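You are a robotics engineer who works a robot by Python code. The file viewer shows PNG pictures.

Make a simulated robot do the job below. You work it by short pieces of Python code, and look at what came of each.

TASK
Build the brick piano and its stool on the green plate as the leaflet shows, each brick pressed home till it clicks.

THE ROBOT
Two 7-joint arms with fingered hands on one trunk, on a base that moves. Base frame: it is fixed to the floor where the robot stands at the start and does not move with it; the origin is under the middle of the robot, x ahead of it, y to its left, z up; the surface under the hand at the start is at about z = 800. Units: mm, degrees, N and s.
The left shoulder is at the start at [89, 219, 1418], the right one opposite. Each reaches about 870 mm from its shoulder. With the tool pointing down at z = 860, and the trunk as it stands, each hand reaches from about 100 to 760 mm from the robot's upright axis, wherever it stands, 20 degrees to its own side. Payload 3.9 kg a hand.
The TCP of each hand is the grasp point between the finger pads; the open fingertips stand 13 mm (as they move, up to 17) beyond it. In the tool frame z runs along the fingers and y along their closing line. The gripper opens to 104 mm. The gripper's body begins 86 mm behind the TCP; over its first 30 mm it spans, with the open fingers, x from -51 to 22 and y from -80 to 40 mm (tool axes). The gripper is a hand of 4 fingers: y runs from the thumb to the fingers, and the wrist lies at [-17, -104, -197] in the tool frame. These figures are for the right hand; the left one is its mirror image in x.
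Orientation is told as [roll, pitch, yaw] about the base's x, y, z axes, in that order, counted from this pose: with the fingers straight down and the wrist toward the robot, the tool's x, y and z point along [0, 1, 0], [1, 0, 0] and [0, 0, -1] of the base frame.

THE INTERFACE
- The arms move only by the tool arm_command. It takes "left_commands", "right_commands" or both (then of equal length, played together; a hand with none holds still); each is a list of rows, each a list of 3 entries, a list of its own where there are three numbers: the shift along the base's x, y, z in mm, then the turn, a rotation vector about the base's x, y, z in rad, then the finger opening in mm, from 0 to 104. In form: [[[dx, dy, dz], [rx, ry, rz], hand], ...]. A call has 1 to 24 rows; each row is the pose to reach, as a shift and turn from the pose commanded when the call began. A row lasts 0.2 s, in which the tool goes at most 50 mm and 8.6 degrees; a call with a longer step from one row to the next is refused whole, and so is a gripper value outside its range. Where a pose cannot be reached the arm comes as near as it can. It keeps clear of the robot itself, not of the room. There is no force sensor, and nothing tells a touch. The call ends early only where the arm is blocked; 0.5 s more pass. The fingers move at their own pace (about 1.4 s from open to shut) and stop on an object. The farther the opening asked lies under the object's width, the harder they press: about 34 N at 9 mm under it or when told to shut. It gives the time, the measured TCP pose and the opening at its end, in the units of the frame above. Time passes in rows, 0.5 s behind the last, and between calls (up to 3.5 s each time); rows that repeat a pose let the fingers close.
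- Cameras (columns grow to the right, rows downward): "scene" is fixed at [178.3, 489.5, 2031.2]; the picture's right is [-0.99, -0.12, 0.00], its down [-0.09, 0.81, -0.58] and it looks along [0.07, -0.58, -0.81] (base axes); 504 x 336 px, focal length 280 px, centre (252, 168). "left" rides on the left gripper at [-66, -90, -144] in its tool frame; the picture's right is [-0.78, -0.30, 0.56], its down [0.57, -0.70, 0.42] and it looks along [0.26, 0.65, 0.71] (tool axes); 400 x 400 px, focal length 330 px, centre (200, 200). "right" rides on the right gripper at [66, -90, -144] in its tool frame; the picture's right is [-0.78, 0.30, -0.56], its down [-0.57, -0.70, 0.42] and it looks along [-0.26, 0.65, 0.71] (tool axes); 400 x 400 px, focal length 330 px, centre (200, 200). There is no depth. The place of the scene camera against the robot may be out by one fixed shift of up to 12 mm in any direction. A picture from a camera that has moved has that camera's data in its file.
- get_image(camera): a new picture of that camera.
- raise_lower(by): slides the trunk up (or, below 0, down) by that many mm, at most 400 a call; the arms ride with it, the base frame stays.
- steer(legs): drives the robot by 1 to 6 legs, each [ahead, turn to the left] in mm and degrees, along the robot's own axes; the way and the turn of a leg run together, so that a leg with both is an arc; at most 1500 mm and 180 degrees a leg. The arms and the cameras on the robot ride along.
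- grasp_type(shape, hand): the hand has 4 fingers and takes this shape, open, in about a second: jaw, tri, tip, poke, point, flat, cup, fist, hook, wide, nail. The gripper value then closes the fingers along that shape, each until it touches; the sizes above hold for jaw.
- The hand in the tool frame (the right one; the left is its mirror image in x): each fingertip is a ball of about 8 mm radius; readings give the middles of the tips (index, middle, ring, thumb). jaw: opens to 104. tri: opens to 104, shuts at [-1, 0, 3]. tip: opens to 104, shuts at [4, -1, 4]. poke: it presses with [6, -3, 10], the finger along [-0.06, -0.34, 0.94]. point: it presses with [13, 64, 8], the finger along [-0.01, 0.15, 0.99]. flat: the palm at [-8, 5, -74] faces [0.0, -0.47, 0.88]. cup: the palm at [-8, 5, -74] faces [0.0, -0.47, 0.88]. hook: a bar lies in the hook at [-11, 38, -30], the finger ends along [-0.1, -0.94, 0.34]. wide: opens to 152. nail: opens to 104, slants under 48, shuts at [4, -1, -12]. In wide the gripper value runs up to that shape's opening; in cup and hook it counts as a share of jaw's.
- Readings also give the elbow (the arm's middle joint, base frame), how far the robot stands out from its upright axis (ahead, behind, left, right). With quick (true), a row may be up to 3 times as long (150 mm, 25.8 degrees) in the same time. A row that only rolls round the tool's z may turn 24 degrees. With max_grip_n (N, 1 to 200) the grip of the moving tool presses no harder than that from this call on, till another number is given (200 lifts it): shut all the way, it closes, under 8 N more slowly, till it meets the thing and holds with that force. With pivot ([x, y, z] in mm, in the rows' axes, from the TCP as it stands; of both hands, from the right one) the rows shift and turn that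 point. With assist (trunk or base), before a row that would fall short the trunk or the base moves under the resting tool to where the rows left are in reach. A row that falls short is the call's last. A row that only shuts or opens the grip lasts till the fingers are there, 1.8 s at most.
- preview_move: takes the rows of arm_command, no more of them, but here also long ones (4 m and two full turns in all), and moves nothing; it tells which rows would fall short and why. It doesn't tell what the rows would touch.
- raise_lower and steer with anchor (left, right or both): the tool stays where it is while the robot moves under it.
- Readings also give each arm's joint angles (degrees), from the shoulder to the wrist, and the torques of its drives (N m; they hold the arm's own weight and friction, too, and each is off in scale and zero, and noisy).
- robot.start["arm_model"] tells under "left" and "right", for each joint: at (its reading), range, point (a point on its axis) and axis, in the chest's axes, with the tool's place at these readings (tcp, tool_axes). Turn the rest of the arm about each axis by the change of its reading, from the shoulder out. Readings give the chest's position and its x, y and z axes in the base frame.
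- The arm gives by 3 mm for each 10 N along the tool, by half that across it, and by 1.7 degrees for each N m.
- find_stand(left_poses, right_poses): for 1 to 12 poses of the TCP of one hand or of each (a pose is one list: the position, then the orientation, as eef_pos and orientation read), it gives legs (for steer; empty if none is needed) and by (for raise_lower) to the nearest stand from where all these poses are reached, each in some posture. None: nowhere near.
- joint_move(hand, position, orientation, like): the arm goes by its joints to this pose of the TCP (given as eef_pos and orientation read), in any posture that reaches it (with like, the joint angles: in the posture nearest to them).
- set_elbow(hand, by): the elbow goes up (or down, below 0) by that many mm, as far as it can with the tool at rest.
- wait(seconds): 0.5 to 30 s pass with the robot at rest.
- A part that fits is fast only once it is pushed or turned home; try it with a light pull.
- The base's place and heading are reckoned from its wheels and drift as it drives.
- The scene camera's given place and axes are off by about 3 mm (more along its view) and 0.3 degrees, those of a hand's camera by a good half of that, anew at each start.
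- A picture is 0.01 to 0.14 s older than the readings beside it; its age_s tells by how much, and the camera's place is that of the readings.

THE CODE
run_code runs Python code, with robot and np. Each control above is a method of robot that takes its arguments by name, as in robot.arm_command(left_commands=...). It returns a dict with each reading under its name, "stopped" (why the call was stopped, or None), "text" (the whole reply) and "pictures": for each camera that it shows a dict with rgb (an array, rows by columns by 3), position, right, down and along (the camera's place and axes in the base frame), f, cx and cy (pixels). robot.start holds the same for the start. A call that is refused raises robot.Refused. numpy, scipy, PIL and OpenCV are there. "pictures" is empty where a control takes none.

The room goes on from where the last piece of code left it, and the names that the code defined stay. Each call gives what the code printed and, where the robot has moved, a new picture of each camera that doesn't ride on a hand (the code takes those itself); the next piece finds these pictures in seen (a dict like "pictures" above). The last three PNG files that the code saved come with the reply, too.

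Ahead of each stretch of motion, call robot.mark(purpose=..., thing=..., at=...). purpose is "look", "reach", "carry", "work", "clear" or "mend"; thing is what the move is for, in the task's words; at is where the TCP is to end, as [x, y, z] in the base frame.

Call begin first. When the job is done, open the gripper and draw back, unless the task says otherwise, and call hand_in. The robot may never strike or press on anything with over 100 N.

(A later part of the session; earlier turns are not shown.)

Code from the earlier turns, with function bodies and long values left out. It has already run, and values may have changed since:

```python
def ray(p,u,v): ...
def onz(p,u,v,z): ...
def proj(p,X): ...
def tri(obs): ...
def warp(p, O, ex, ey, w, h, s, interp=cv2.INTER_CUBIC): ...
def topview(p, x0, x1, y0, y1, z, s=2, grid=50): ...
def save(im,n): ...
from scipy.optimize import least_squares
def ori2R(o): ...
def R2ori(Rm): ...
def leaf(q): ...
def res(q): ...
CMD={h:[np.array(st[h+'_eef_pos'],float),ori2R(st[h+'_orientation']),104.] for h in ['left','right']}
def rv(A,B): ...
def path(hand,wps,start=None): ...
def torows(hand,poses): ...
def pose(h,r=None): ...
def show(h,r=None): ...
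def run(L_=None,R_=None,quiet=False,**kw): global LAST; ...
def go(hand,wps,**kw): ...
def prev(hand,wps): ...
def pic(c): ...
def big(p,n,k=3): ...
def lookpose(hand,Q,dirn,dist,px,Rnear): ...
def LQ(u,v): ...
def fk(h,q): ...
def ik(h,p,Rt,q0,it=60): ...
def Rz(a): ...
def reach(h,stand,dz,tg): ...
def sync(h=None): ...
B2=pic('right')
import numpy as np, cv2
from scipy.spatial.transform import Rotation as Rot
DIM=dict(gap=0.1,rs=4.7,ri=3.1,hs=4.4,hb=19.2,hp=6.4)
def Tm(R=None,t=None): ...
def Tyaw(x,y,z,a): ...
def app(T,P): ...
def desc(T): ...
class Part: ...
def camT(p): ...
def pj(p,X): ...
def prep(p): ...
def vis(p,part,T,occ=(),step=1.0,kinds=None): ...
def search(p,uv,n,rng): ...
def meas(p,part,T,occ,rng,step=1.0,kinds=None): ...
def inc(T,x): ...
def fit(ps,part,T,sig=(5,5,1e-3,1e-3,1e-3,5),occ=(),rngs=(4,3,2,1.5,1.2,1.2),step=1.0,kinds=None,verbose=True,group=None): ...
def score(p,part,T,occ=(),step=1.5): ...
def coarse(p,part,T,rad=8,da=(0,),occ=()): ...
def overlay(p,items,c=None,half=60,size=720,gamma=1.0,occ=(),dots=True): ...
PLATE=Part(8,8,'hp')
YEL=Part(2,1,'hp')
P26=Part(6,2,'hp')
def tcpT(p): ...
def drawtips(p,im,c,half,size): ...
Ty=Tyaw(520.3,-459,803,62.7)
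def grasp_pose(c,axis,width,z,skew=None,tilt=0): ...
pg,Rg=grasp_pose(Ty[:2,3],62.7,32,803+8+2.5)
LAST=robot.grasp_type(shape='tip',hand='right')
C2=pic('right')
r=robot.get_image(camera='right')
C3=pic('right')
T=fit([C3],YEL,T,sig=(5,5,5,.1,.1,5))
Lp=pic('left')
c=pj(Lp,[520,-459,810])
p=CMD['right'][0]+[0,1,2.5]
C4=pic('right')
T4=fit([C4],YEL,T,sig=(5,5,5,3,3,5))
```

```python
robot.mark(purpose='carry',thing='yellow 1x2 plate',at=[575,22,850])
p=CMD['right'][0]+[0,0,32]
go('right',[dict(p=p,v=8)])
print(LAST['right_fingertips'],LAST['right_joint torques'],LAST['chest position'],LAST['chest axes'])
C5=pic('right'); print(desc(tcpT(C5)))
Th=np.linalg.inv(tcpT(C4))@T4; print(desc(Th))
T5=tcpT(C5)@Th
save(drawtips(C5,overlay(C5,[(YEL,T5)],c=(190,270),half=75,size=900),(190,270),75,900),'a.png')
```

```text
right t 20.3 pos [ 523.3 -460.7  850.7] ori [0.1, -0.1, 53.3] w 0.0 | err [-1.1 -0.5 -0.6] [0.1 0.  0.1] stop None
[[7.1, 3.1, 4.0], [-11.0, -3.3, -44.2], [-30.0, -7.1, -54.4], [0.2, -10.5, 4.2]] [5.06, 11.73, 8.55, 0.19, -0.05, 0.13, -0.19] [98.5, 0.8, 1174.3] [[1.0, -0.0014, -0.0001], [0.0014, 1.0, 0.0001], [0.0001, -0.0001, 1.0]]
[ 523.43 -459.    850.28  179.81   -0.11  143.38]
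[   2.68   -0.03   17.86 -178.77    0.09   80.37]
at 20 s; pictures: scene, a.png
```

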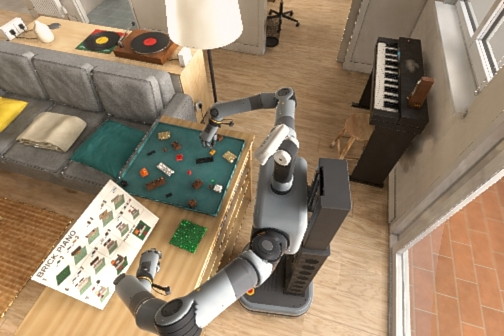

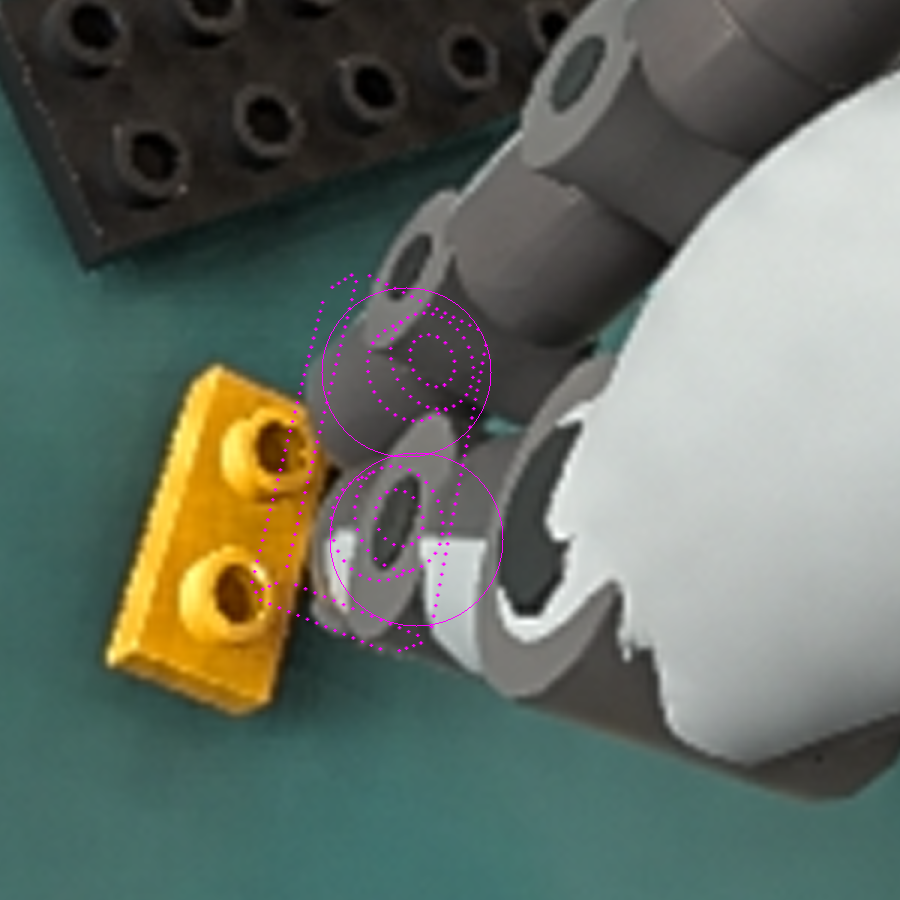

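```python
Tk=Tyaw(553,-400.4,803,16.2)
for p in (B2,C2,C4,C5):
    p['caps']=[]
    fit([p],P26,coarse(p,P26,Tk,3),sig=(5,5,.01,.01,.01,3))
Ty=fit([C5],YEL,coarse(C5,YEL,Tyaw(520.8,-456.5,803,63),4,(-4,-2,0,2,4)))
Rg=ori2R([0,0,desc(Ty)[5]-90-4])
print(prev('right',[dict(p=[518,-460,835],R=Rg)]))
for nm,pp,yw in (('yelN',[518,-460,815],-31),('pl',[560,25,825],-18),('pl90',[545,70,825],70),('b26',[775,-212,820],33),('b26n',[775,-212,820],-55),('k26',[553,-400,815],-78),('w26',[755,-310,815],55)):
    for q0 in ([-20,86,0,102,118,-50,-64],[-20,86,0,102,-40,30,100],[20,70,-20,80,0,-20,0]):
        q,e=ik('right',np.array(pp)-[98,0,1175],ori2R([0,0,yw]),q0); print(nm,q.round(),round(e,1),(fk('right',q)[2][3][0]+[98,0,1175]).round())
```

```text
fit [ 551.76 -401.15  803.     -0.      0.     16.28] sd [0.11 0.08 0.01 0.01 0.01 0.17] n 1147 inl 0.83
fit [ 552.12 -400.13  803.     -0.     -0.     16.16] sd [0.1  0.08 0.01 0.01 0.01 0.15] n 1141 inl 0.77
fit [ 551.83 -399.55  803.     -0.     -0.     16.24] sd [0.1  0.09 0.01 0.01 0.01 0.15] n 1140 inl 0.82
fit [ 551.85 -398.38  803.     -0.      0.     16.39] sd [0.09 0.08 0.01 0.01 0.01 0.15] n 1143 inl 0.85
fit [ 520.63 -457.68  803.      0.     -0.     62.09] sd [0.12 0.12 0.   0.   0.   0.7 ] n 272 inl 0.75
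every row is in reach
right fingertips at the last pose, as now bent (base frame): [[525.0, -455.0, 831.0], [510.0, -467.0, 880.0], [497.0, -481.0, 889.0], [511.0, -455.0, 832.0]]
yelN [-49. 143.  -6. 119. 160.  24.  -1.] 45.6 [ 298. -421. 1334.]
yelN [-59. 111.   8. 122.  14. -36. 117.] 0.1 [ 184. -500. 1256.]
yelN [-25.  41.   6. 125.  16. -69.  46.] 0.1 [  73. -411.  974.]
pl [  22.   11.  -59.  108.  -13. -103.   79.] 0.1 [ 295. -246.  913.]
pl [  34.   21.  -69.  111.    2. -104.   94.] 0.0 [ 352. -284.  953.]
pl [  17.    6.  -56.  106.  -20. -101.   73.] 0.0 [ 269. -224.  901.]
pl90 [ 36.  34. -60. 116.  45. -62.   7.] 0.1 [ 361. -343.  986.]
pl90 [  43.   37.  -55.   99. -117.   56.  168.] 0.1 [ 387. -348. 1018.]
pl90 [ 37.  34. -61. 116.  45. -61.   7.] 0.2 [ 362. -343.  988.]
b26 [ 42.  50. -48.  85.  63. -49.   3.] 0.0 [ 368. -405. 1054.]
b26 [ 57.  56. -70.  63. -80.  36. 155.] 0.0 [ 393. -410. 1113.]
b26 [ 41.  49. -45.  84.  62. -50.   2.] 0.3 [ 366. -402. 1047.]
b26n [ 42.  24. -41.  73.   8. -93.  92.] 0.1 [ 391. -294.  993.]
b26n [ 57.  40. -70.  79.  35. -88. 110.] 0.1 [ 424. -343. 1073.]
b26n [ 36.   4. -15.  66. -21. -90.  75.] 0.0 [ 369. -213.  959.]
k26 [-54. 143.   1. 113. 160.   7.  44.] 147.7 [ 305. -422. 1325.]
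k26 [-62. 143.  21. 124.  59. -56. 156.] 17.9 [ 320. -420. 1309.]
k26 [ -0.   5.   2. 110. -31. -99.  69.] 0.0 [ 197. -251.  887.]
w26 [ 41.  53. -38.  71.  91. -60. -46.] 0.2 [ 360. -420. 1065.]
w26 [ 48.  56. -57.  48. -62.  55. 107.] 0.1 [ 374. -418. 1086.]
w26 [ 49.  59. -54.  71. 104. -52. -48.] 0.0 [ 369. -430. 1104.]
at 20 s; pictures: scene
```

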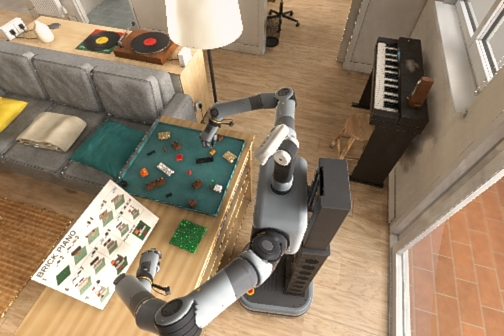

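```python
def nail_pose(c,axis,z,skew=4):
    Rm=ori2R([0,0,axis-skew]); mid=np.array([4.6,-1,-12.2])
    return np.array([c[0],c[1],z])-Rm@mid,Rm
pg,Rg=nail_pose([520.8,-458],62.3-90,812.5)
robot.mark(purpose='mend',thing='yellow 1x2 plate',at=[float(x) for x in pg])
LAST=robot.grasp_type(shape='nail',hand='right'); CMD['right'][2]=98
go('right',[dict(p=pg+[0,0,25],R=Rg,w=27,wnow=True),dict(p=pg+[0,0,7],v=9)])
print(LAST['right_fingertips'],LAST['right_joint torques'],LAST['right_joint angles'],LAST['right_elbow'],LAST['chest position'])
D1=pic('right'); print(desc(tcpT(D1)))
T=coarse(D1,YEL,Ty,4); T=fit([D1],YEL,T,sig=(5,5,.01,.1,.1,5))
save(drawtips(D1,overlay(D1,[(YEL,T)],c=(200,260),half=75,size=900),(200,260),75,900),'a.png')
```

```text
right t 24.4 pos [ 518.7 -460.9  804.3] ori [0.2, -0.1, -31.6] w 26.9 | err [-0.5  1.5 -3. ] [ 0.1 -0.2  0.1] stop None
[[8.4, 20.0, -12.3], [-10.7, -4.2, -46.0], [-30.0, -7.1, -54.4], [1.1, -22.2, -12.6]] [2.31, 9.14, 7.54, 4.05, -1.18, 0.31, -0.08] [-32.1, 69.2, -1.5, 124.4, 20.7, -56.1, 71.9] [83.3, -487.8, 1080.6] [97.8, 0.3, 1169.4]
[ 518.96 -459.48  804.69 -179.92   -0.25   58.47]
fit [ 520.1  -457.81  803.     -0.      0.     61.74] sd [0.1  0.12 0.01 0.1  0.1  0.63] n 273 inl 0.76
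at 24 s; pictures: scene, a.png
```

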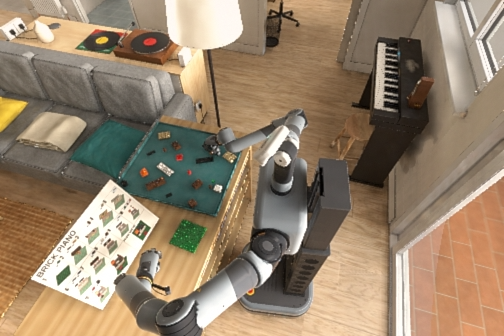

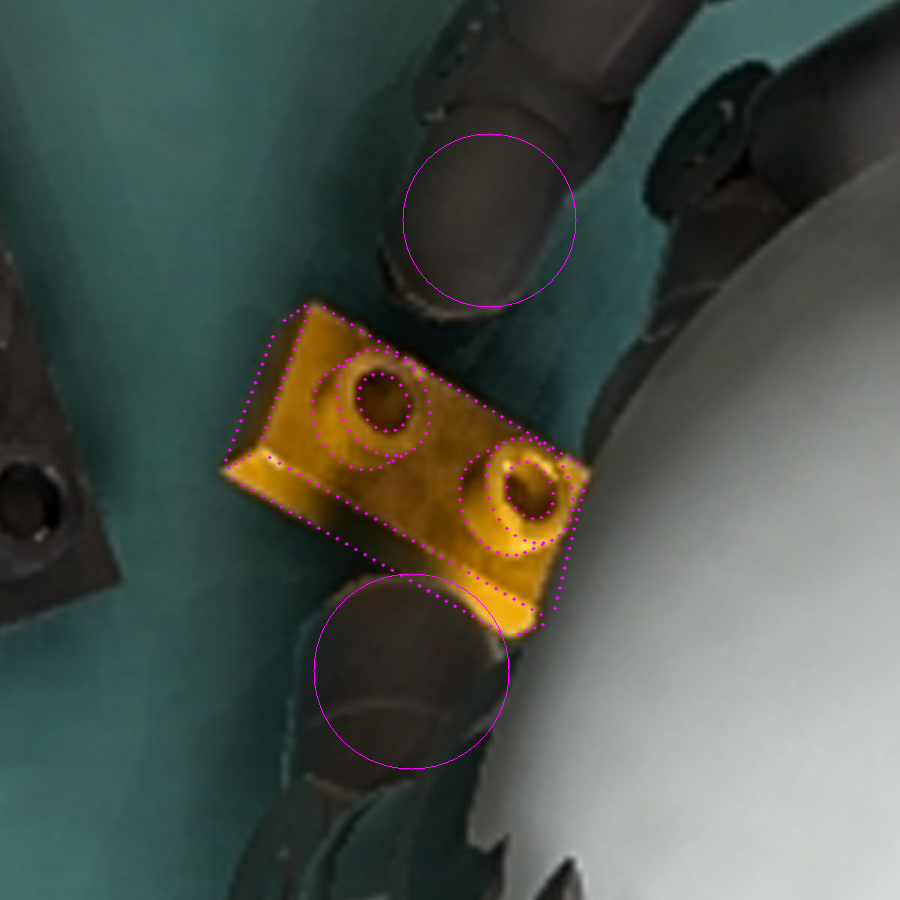

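```python
D1b=pic('right'); print(desc(tcpT(D1b)))
go('right',[dict(p=CMD['right'][0]+[0,-0.5,-6],v=4)])
print(LAST['right_fingertips'],LAST['right_joint torques'],LAST['chest position'])
D2=pic('right'); print(desc(tcpT(D2)), CMD['right'][0])
T=coarse(D2,YEL,Ty,4); T=fit([D2],YEL,T,sig=(5,5,.01,.1,.1,5))
save(drawtips(D2,overlay(D2,[(YEL,T)],c=(200,260),half=75,size=900,gamma=.6),(200,260),75,900),'a.png')
```

```text
[ 518.96 -459.48  804.69 -179.92   -0.25   58.47]
right t 25.3 pos [ 518.5 -462.   803.3] ori [0.2, -0.2, -31.4] w 27.5 | err [-0.7  0.9  2. ] [ 0.1 -0.3  0.3] stop None
[[8.4, 20.0, -12.3], [-10.7, -4.2, -46.0], [-30.0, -7.1, -54.4], [1.1, -22.2, -12.6]] [1.35, 8.82, 5.95, 3.2, -0.79, 0.07, -0.24] [97.5, 1.1, 1169.6]
[ 519.09 -462.92  802.64  179.89   -0.39   58.5 ] [ 519.23364151 -462.93920275  801.3       ]
fit [ 520.17 -459.93  803.     -0.      0.     61.53] sd [0.09 0.12 0.01 0.1  0.1  0.6 ] n 273 inl 0.80
at 25 s; pictures: scene, a.png
```

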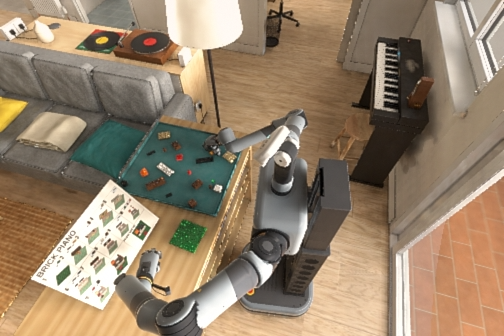

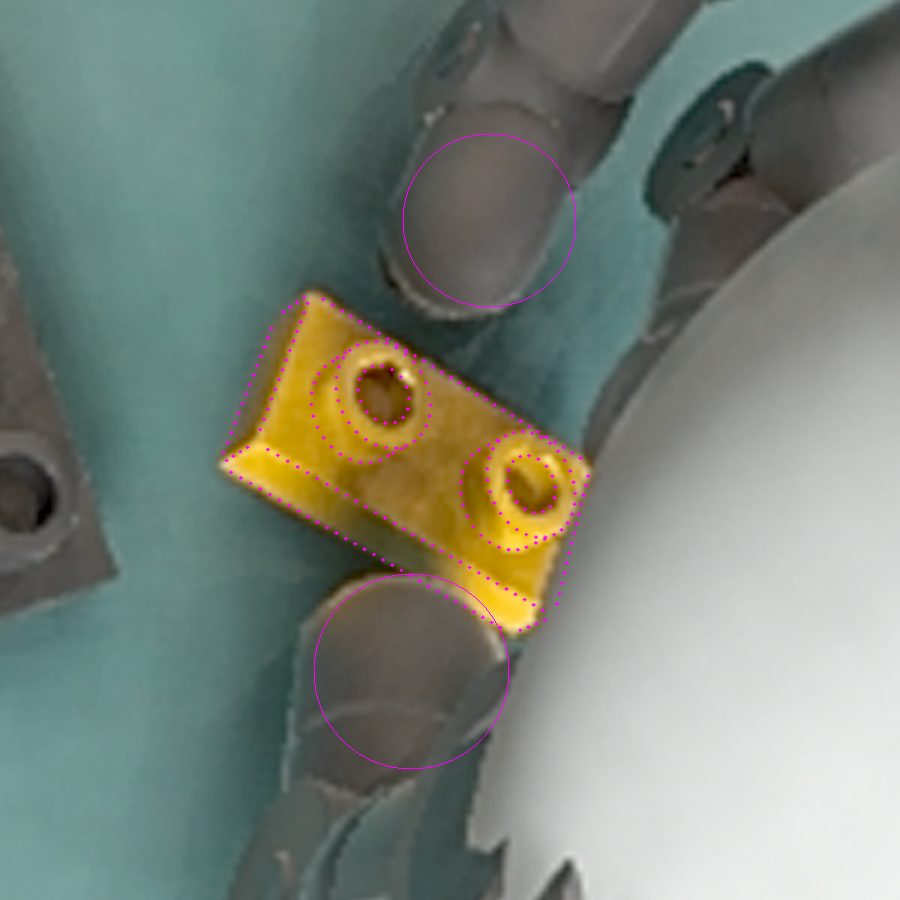

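```python
go('right',[dict(w=0)],max_grip_n=10)
print(LAST['right_fingertips'],LAST['right_joint torques'],LAST['chest position'])
D3=pic('right'); print(desc(tcpT(D3)))
T3=coarse(D3,YEL,T,4,(-6,-3,0,3)); T3=fit([D3],YEL,T3,sig=(5,5,.01,.1,.1,5))
a=overlay(D3,[(YEL,T3)],c=(200,260),half=60,size=720,gamma=.6)
robot.mark(purpose='carry',thing='yellow 1x2 plate',at=[555,28,830])
go('right',[dict(p=CMD['right'][0]+[0,0,32],v=8)])
print(LAST['right_fingertips'],LAST['right_joint torques'],LAST['chest position'])
D4=pic('right')
Th=np.linalg.inv(tcpT(D3))@T3; print(desc(Th))
b=overlay(D4,[(YEL,tcpT(D4)@Th)],c=(200,260),half=60,size=720,gamma=.6)
save(np.hstack([a,b]),'a.png')
```

```text
right t 26.0 pos [ 518.7 -462.4  803. ] ori [0.1, -0.3, -31.5] w 18.4 | err [-0.5  0.5  1.7] [-0.1 -0.3  0.2] stop None
[[8.1, 13.3, -11.5], [-10.7, -4.2, -46.0], [-30.0, -7.1, -54.4], [0.2, -16.8, -14.0]] [1.35, 7.96, 5.49, 3.28, -0.73, -0.04, -0.08] [97.7, 1.1, 1169.6]
[ 519.25 -463.32  802.27  179.9    -0.34   58.46]
fit [ 520.07 -459.85  803.     -0.      0.     61.59] sd [0.11 0.13 0.01 0.1  0.1  0.67] n 273 inl 0.75
right t 27.3 pos [ 517.3 -462.9  835.3] ori [0.1, -0.2, -31.5] w 6.3 | err [-1.9  0.   2. ] [-0.  -0.2  0.2] stop None
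[[7.7, 9.0, -11.1], [-11.9, -3.3, -52.2], [-30.1, -7.2, -59.6], [0.5, -14.9, -13.0]] [2.26, 9.0, 7.45, 3.97, -1.02, 0.04, -0.13] [99.5, 0.4, 1170.1]
[   3.39   -1.12   -0.71 -179.88   -0.34   -3.13]
at 27 s; pictures: scene, a.png
```

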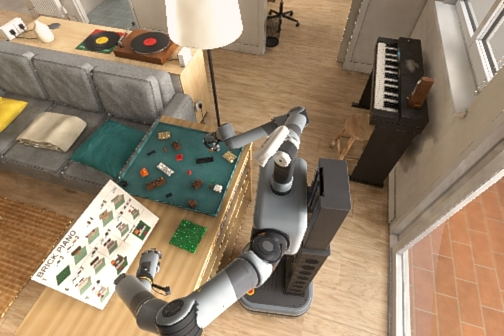

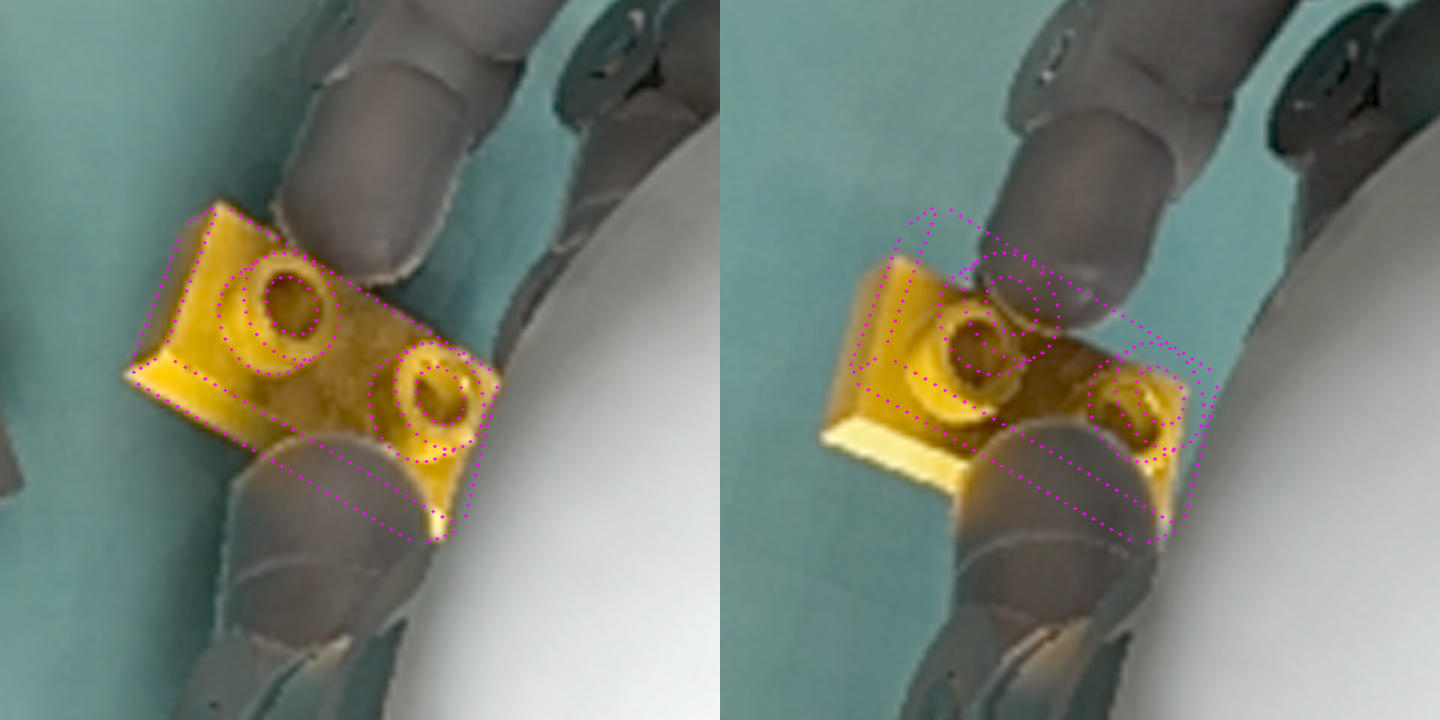

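```python
def handmask(p,shape='nail',dil=2):
    m=np.zeros((400,400),np.uint8); Tt=tcpT(p); tp=p['tips']
    def cap(a,b,r):
        for t in np.linspace(0,1,12):
            X=app(Tt,a+(b-a)*t+TIPOFF); u=pj(p,X); d=(X-camT(p)[:3,3])@camT(p)[:3,2]
            cv2.circle(m,(int(u[0]*8-4),int(u[1]*8-4)),int(8*r*330/d),1,-1,cv2.LINE_8,3)
    if shape=='nail':
        cap(tp[0],tp[0]+[1,16,-6],7.8); cap(tp[3],tp[3]+[0,-22,-6],7.8); cap(tp[3]+[0,-20,-5],tp[3]+[0,-24,-25],11)
    else:
        cap(tp[0],tp[0]+[1,10,-12],8); cap(tp[3],tp[3]+[0,-12,-18],9); cap(tp[3]+[0,-12,-18],tp[3]+[0,-20,-35],12)
    cv2.fillPoly(m,[np.array([[400,140],[285,140],[280,205],[250,222],[228,250],[215,285],[205,330],[200,400],[400,400]])],1)
    p['mask']=cv2.dilate(m,np.ones((2*dil+1,)*2,np.uint8))>0
TIPOFF=np.array([0.8,0,1.0])
D5=pic('right'); handmask(D5,dil=1)
def corr_fit(p,T,Pm,uv,sig=(5,5,5,15,15,15)):
    f=lambda x:np.r_[(pj(p,app(inc(T,x),Pm))-uv).ravel()/0.5,x/np.array(sig)]
    s=least_squares(f,np.zeros(6)); return inc(T,s.x)
T0=tcpT(D5)@Th
Pm=np.array([[15.8,-7.8,6.4],[15.8,-7.8,0],[15.8,7.8,0],[15.8,7.8,6.4],[8,0,10.5],[-8,0,10.5],[-15.8,-7.8,6.4]])
print(pj(D5,app(T0,Pm)).round(1))
uv=(np.array([[897,256],[857,290],[822,438],[842,414],[978,348],[1132,420],[1190,385]])-[720,0])/6+[140,200]
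T5=corr_fit(D5,T0,Pm,uv); print(desc(T5))
T5=fit([D5],YEL,T5,sig=(3,3,3,8,8,8),rngs=(2,1.5,1.2,1.2))
print(desc(np.linalg.inv(tcpT(D5))@T5))
def showmask(p,im,c,half,size):
    k=size/(2*half)
    for cn in cv2.findContours(p['mask'].astype(np.uint8),cv2.RETR_LIST,cv2.CHAIN_APPROX_NONE)[0]:
        cv2.polylines(im,[((cn[:,0]+.5-(np.array(c)-half))*k).astype(np.int32)],True,(0,255,0),1)
    return im
save(showmask(D5,overlay(D5,[(YEL,T5)],c=(200,260),half=60,size=900,gamma=.6),(200,260),60,900),'a.png')
```

```text
[[176.6 233.8]
 [170.6 238.1]
 [161.1 262.9]
 [167.2 259. ]
 [188.7 251. ]
 [213.4 265.9]
 [223.3 262.6]]
[ 516.89 -457.96  827.48    2.54    4.44   66.99]
fit [ 517.18 -457.94  827.25    1.28    1.77   68.  ] sd [0.48 0.94 1.31 1.33 1.68 0.85] n 183 inl 0.84
[   2.68   -3.1     3.73 -178.54   -2.04   -9.51]
at 27 s; pictures: a.png
```

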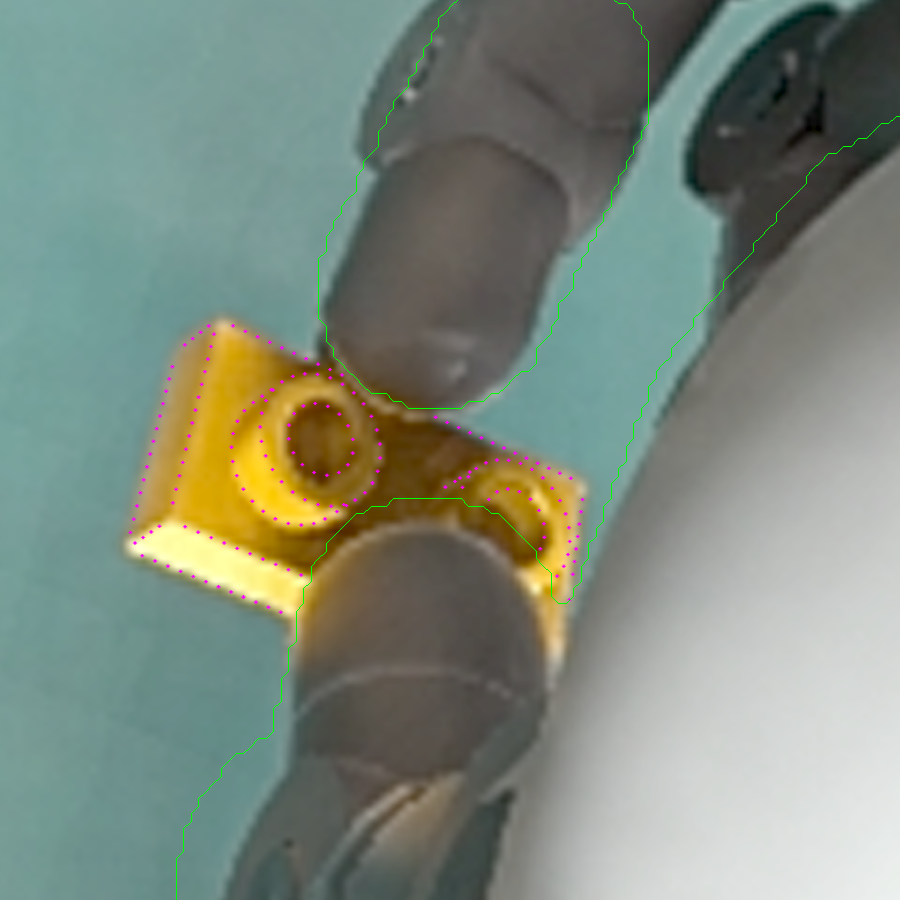

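```python
TP=Tyaw(537,29,803.5,-14.5)
def cell(r0,r1,c0,c1,z,yaw=90): return Tyaw(56-8*(r0+r1),56-8*(c0+c1),z,yaw)
def level(T):
    d=desc(T); return Tyaw(T[0,3],T[1,3],T[2,3],np.degrees(np.arctan2(T[1,0],T[0,0])))
Th=np.linalg.inv(tcpT(D5))@level(T5)
TGT=cell(3,3,3,4,6.4)
Tt=TP@Tyaw(0,0,16,0)@TGT@np.linalg.inv(Th); pt_,Rt_=Tt[:3,3],Tt[:3,:3]
print(pt_,R2ori(Rt_))
p0=CMD['right'][0]
wp=[dict(p=p0+[3,35,22],v=25),dict(p=[pt_[0],pt_[1]-60,860],R=Rt_,v=40),dict(p=pt_+[0,-12,15],v=28),dict(p=pt_,v=12)]
print(prev('right',wp))
robot.mark(purpose='carry',thing='yellow 1x2 plate',at=[float(x) for x in pt_])
go('right',wp)
print(LAST['right_fingertips'],LAST['right_joint angles'],LAST['right_elbow'],LAST['chest position'])
E1=pic('right');E2=pic('left'); big(E1,'a.png'); big(E2,'b.png')
```

```text
[546.47197718  23.277455   829.62294466] [  0.28856023  -0.12748773 -24.00578383]
every row is in reach
right fingertips at the last pose, as now bent (base frame): [[558.0, 27.0, 841.0], [538.0, 15.0, 881.0], [528.0, -1.0, 889.0], [533.0, 30.0, 842.0]]
right t 31.0 pos [545.9  24.1 828.7] ori [0.2, -0.1, -23.9] w 0.2 | err [-0.6  0.8 -0.9] [-0.1  0.1  0.1] stop None
[[7.2, 2.1, -12.7], [-11.5, -3.1, -57.4], [-30.4, -6.4, -62.1], [-1.1, -6.1, -13.7]] [32.2, 18.1, -67.9, 112.3, -1.1, -110.6, 96.7] [342.1, -270.8, 937.6] [99.5, 0.8, 1170.4]
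at 31 s; pictures: scene, a.png, b.png
```

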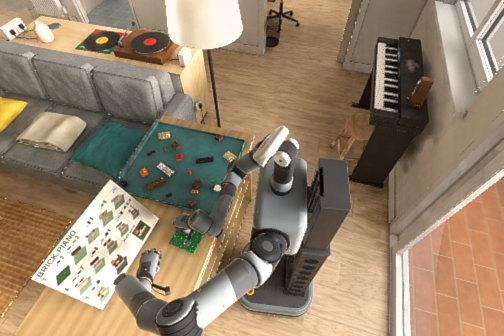

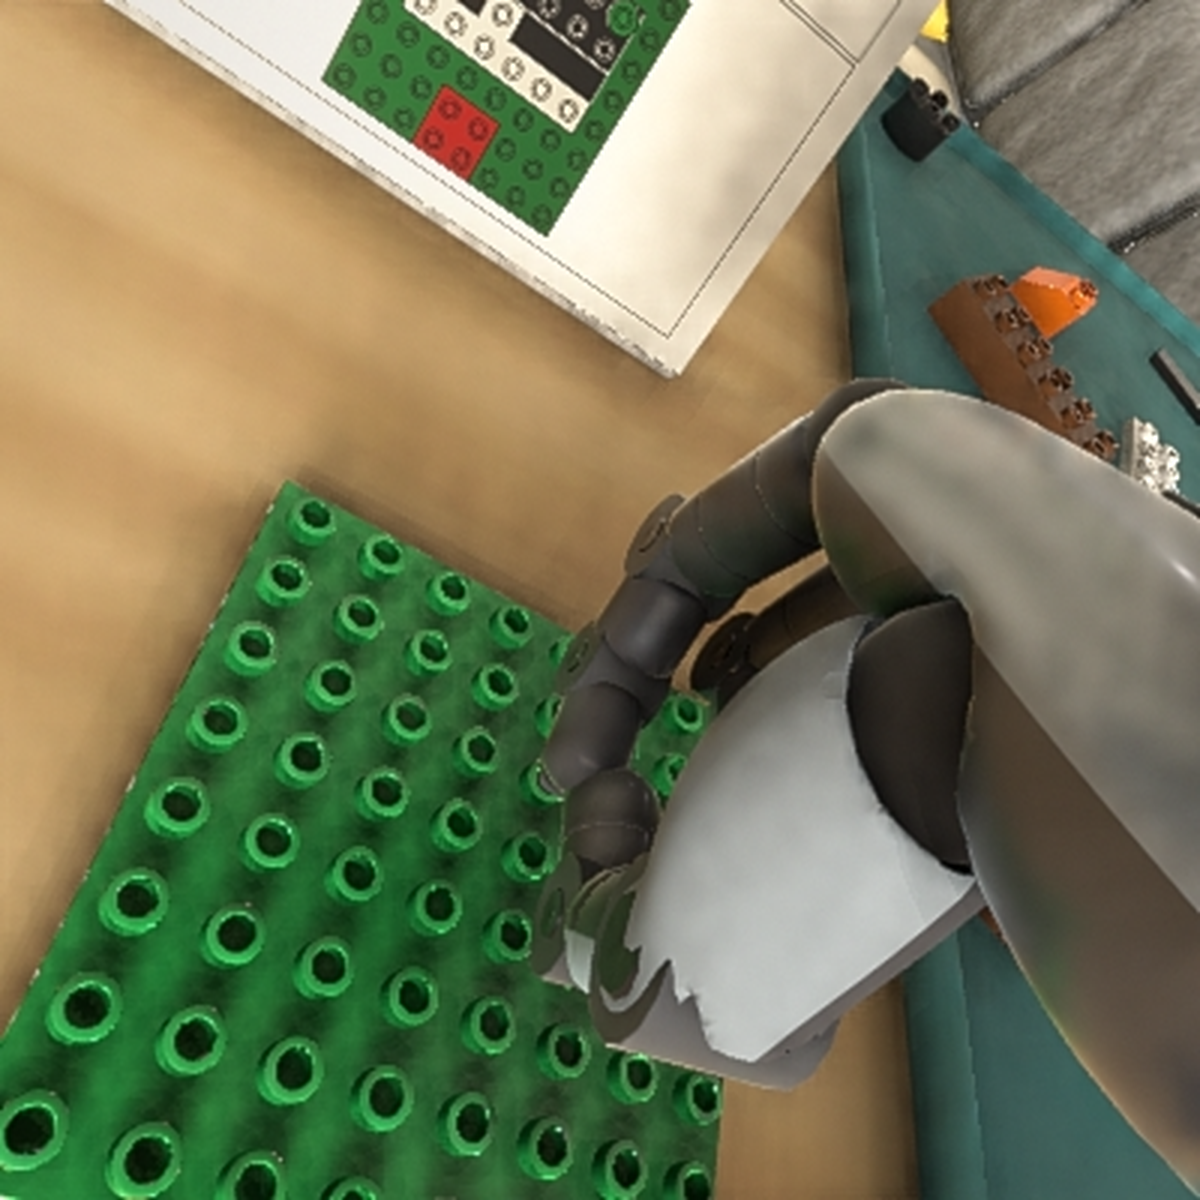

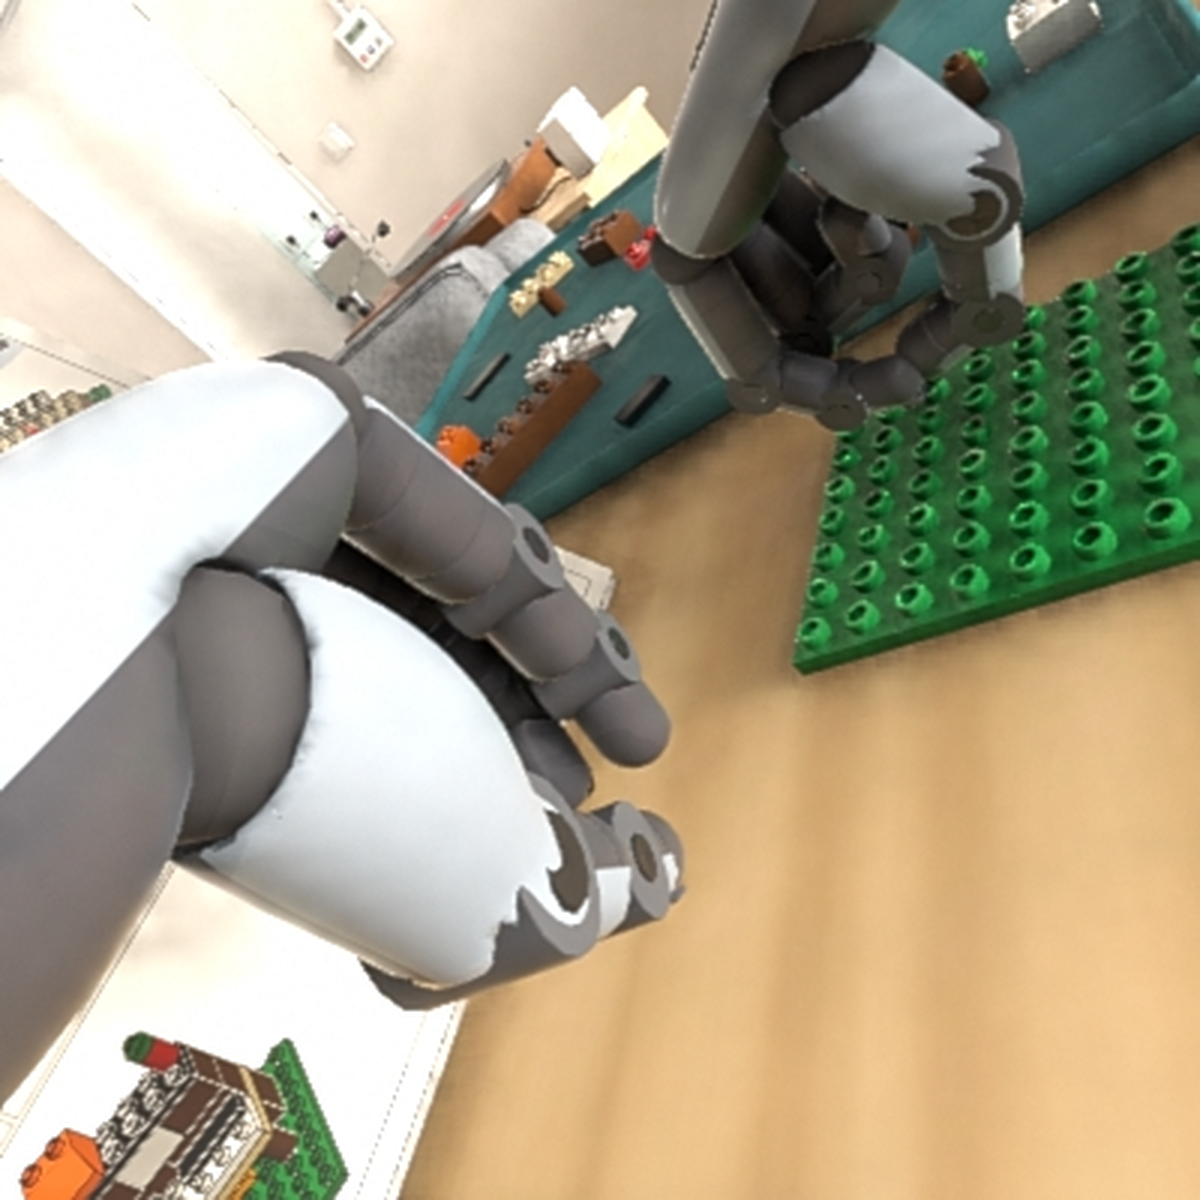

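```python
S2=pic('scene')
a=topview(S2,380,680,-400,-50,805,3)
b=overlay(E2,[],c=(300,105),half=55,size=900,dots=False,gamma=.6)
save(np.hstack([a,b]),'a.png')
handmask(E1,dil=3)
m=E1['mask'].astype(np.uint8); cv2.fillPoly(m,[np.array([[175,335],[175,250],[190,200],[280,130],[400,130],[400,300],[270,368],[200,352]])],1); E1['mask']=m>0
T=coarse(E1,PLATE,TP,6); TE1=fit([E1],PLATE,T,sig=(5,5,5,2,2,5))
m=np.zeros((400,400),np.uint8); cv2.fillPoly(m,[np.array([[210,0],[345,0],[345,115],[310,140],[280,148],[240,140]])],1); E2['mask']=m>0
TE2=fit([E2],PLATE,TP,sig=(5,5,5,2,2,5))
save(overlay(E1,[(PLATE,TE1)],c=(120,280),half=125,size=1200),'b.png')
print(desc(tcpT(E1)))
```

```text
fit [533.29  33.3  803.14  -1.8   -0.25 -14.77] sd [0.13 0.09 0.29 0.34 0.25 0.08] n 2408 inl 0.57
fit [536.63  29.21 802.16   0.23   0.48 -15.01] sd [0.11 0.54 0.34 0.16 0.14 0.14] n 3260 inl 0.57
[545.19  24.52 827.69 179.87  -0.36  66.03]
at 31 s; pictures: a.png, b.png
```

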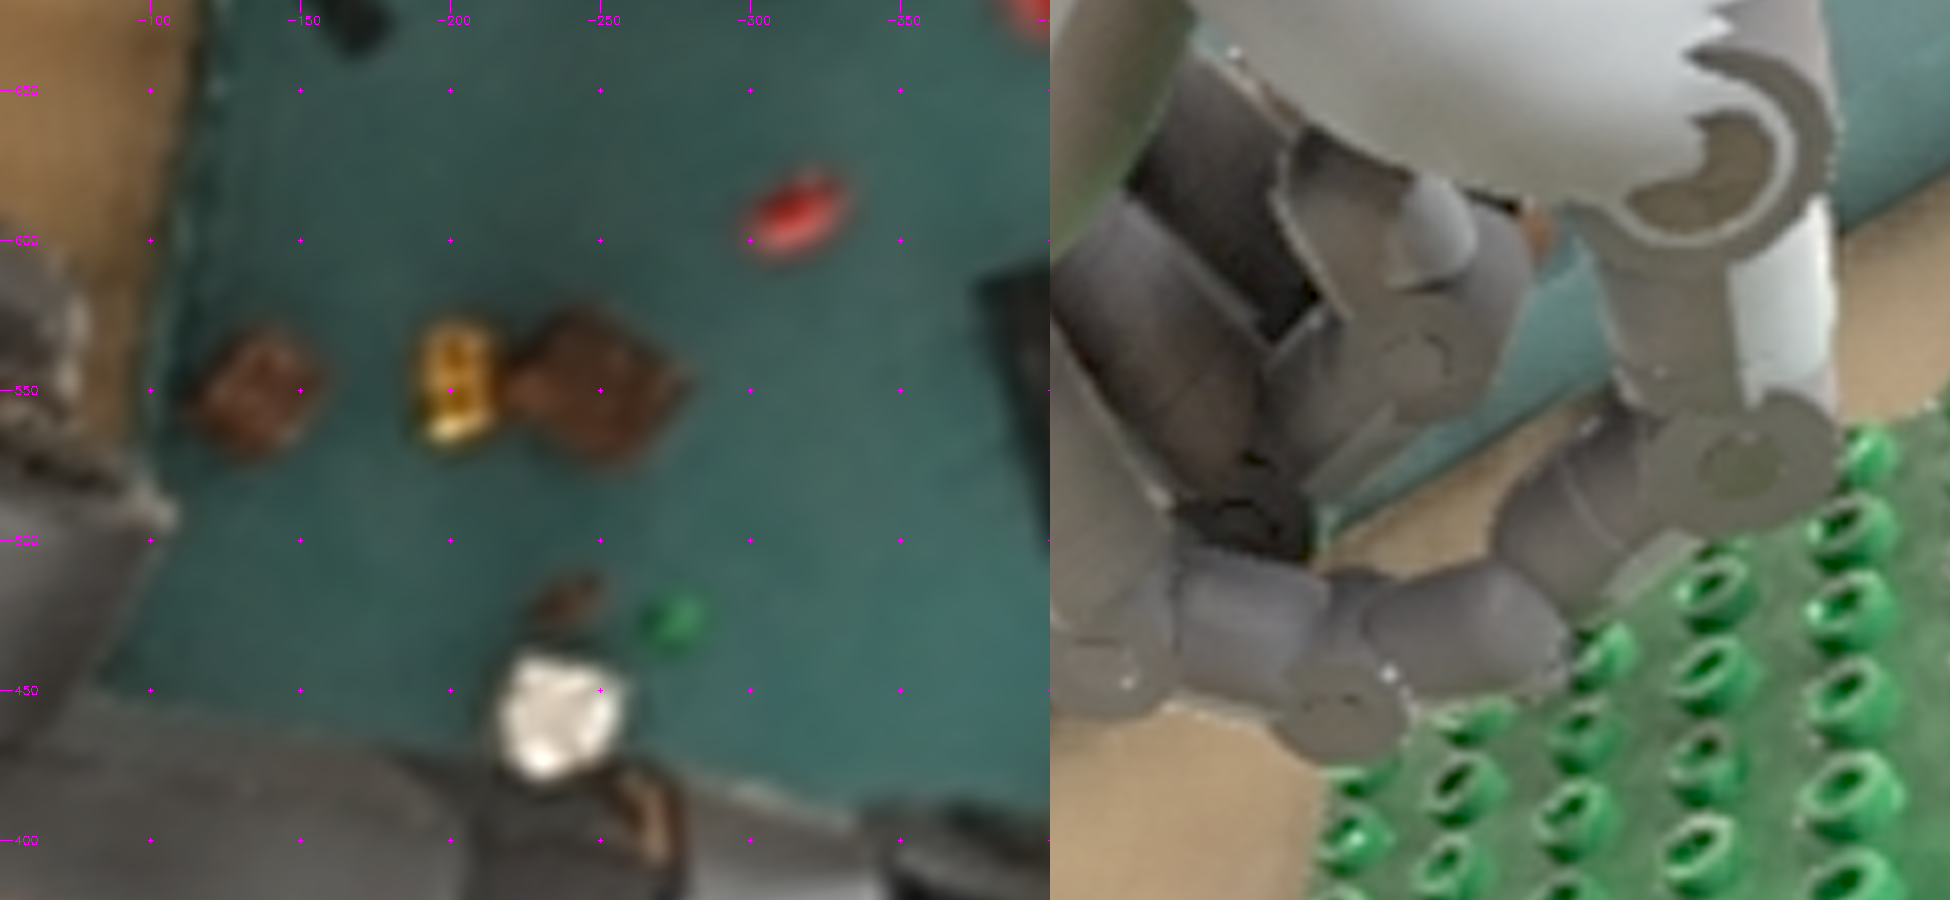

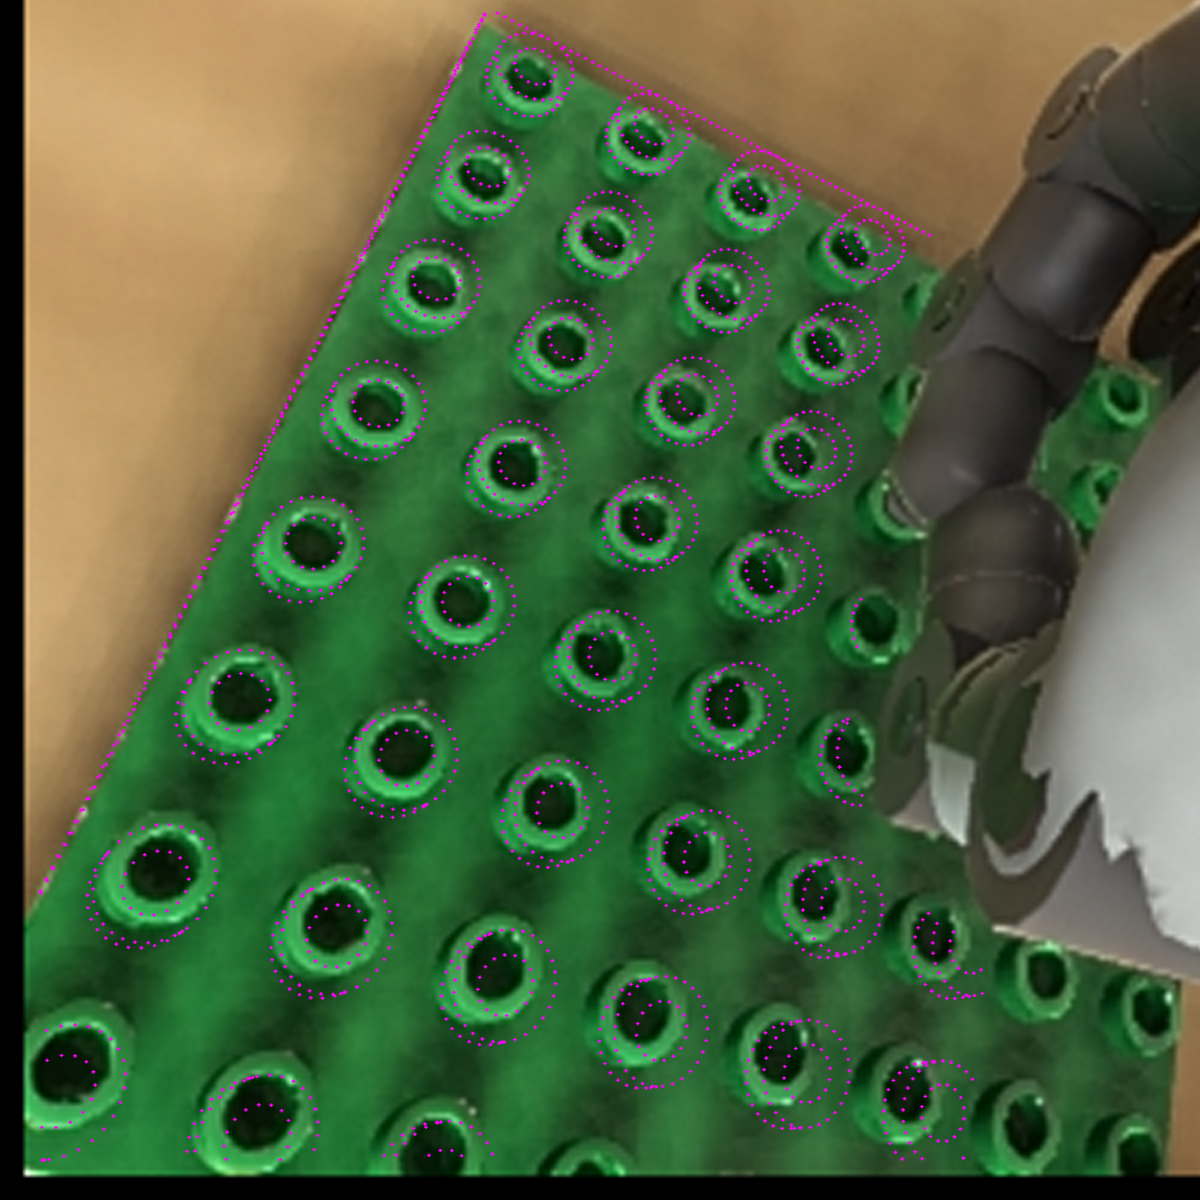

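```python
DIM['ri']=2.85
from scipy.ndimage import gaussian_filter, minimum_filter
def holes_fit(p,T,part=PLATE,occ=(),sig=(6,6,6,1,1,3),verbose=False):
    g=np.log(p['rgb'].astype(float).mean(2)+12)
    C=camT(p)[:3,3]; S_=np.c_[part.studs(),np.full(len(part.studs()),part.h+DIM['hs'])]
    W=app(T,S_); d=np.linalg.norm(W.mean(0)-C); s=2.0*330/d*0.8
    dog=gaussian_filter(g,s*0.7)-gaussian_filter(g,s*1.6)
    mn=(dog==minimum_filter(dog,int(s*3)|1))&(dog<-0.08); jj,ii=np.nonzero(mn); B_=np.c_[ii,jj]+0.5
    for rad in (4.0,2.5,1.5):
        W=app(T,S_); uv=pj(p,W); v=(uv>4).all(1)&(uv<396).all(1)
        for o,To in occ:
            Ti=np.linalg.inv(To); v&=~o.hit(app(Ti,W),app(Ti,C),-1.5)
        if 'mask' in p: ij=np.clip(uv.astype(int),0,399); v&=~p['mask'][ij[:,1],ij[:,0]]
        D=np.linalg.norm(uv[:,None]-B_[None],axis=2); k=D.argmin(1); v&=D.min(1)<rad*330/d
        if v.sum()<4: return T
        T0=T; f=lambda x:np.r_[(pj(p,app(inc(T0,x),S_[v]))-B_[k[v]]).ravel()/0.7,x/np.array(sig)]
        T=inc(T0,least_squares(f,np.zeros(6),loss='soft_l1').x)
    if verbose: print('holes',v.sum(),desc(T))
    return T
T=holes_fit(E1,Tyaw(535,31,797,-14.5),verbose=True); TE1=fit([E1],PLATE,T,sig=(5,5,5,1,1,5),rngs=(2,1.5,1.2,1.2))
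TE2=fit([E2],PLATE,TP,sig=(5,5,5,.15,.15,5))
save(overlay(E1,[(PLATE,TE1)],c=(120,280),half=125,size=1000),'b.png')
# left camera expressed in the right camera's world
E2w=dict(E2); E2w['T']=TE1@np.linalg.inv(TE2)@camT(E2)
def tri2(obs):
    A=np.zeros((3,3));b=np.zeros(3)
    for p,u in obs:
        T=camT(p); d=T[:3,:3]@np.array([(u[0]-200)/p['f'],(u[1]-200)/p['f'],1]); d/=np.linalg.norm(d); M=np.eye(3)-np.outer(d,d);A+=M;b+=M@T[:3,3]
    X=np.linalg.solve(A,b); return X,[(pj(p,X)-u).round(1) for p,u in obs]
a=overlay(E1,[],c=(200,265),half=50,size=800,dots=False,gamma=.6); b=overlay(E2,[],c=(300,120),half=40,size=800,dots=False,gamma=.6)
for im,p,c,hf in((a,E1,(200,265),50),(b,E2w,(300,120),40)):
    k=400/hf
    for t in E1['tips'][[0,3]]:
        X=app(tcpT(E1),t+[0,0,3.0]); u=(pj(p,X)-(np.array(c)-hf))*k; d=(X-camT(p)[:3,3])@camT(p)[:3,2]
        cv2.circle(im,(int(u[0]),int(u[1])),int(7.6*330/d*k),(255,0,255),1)
save(np.hstack([a,b]),'a.png')
```

```text
holes 29 [534.36  32.75 796.01   1.01   0.18 -14.37]
fit [535.46  32.38 794.72   0.44   0.   -14.73] sd [0.07 0.07 0.15 0.19 0.13 0.05] n 2599 inl 0.85
fit [537.13  27.99 801.23   0.01   0.02 -14.72] sd [0.11 0.5  0.33 0.11 0.1  0.13] n 3314 inl 0.54
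at 31 s; pictures: b.png, a.png
```

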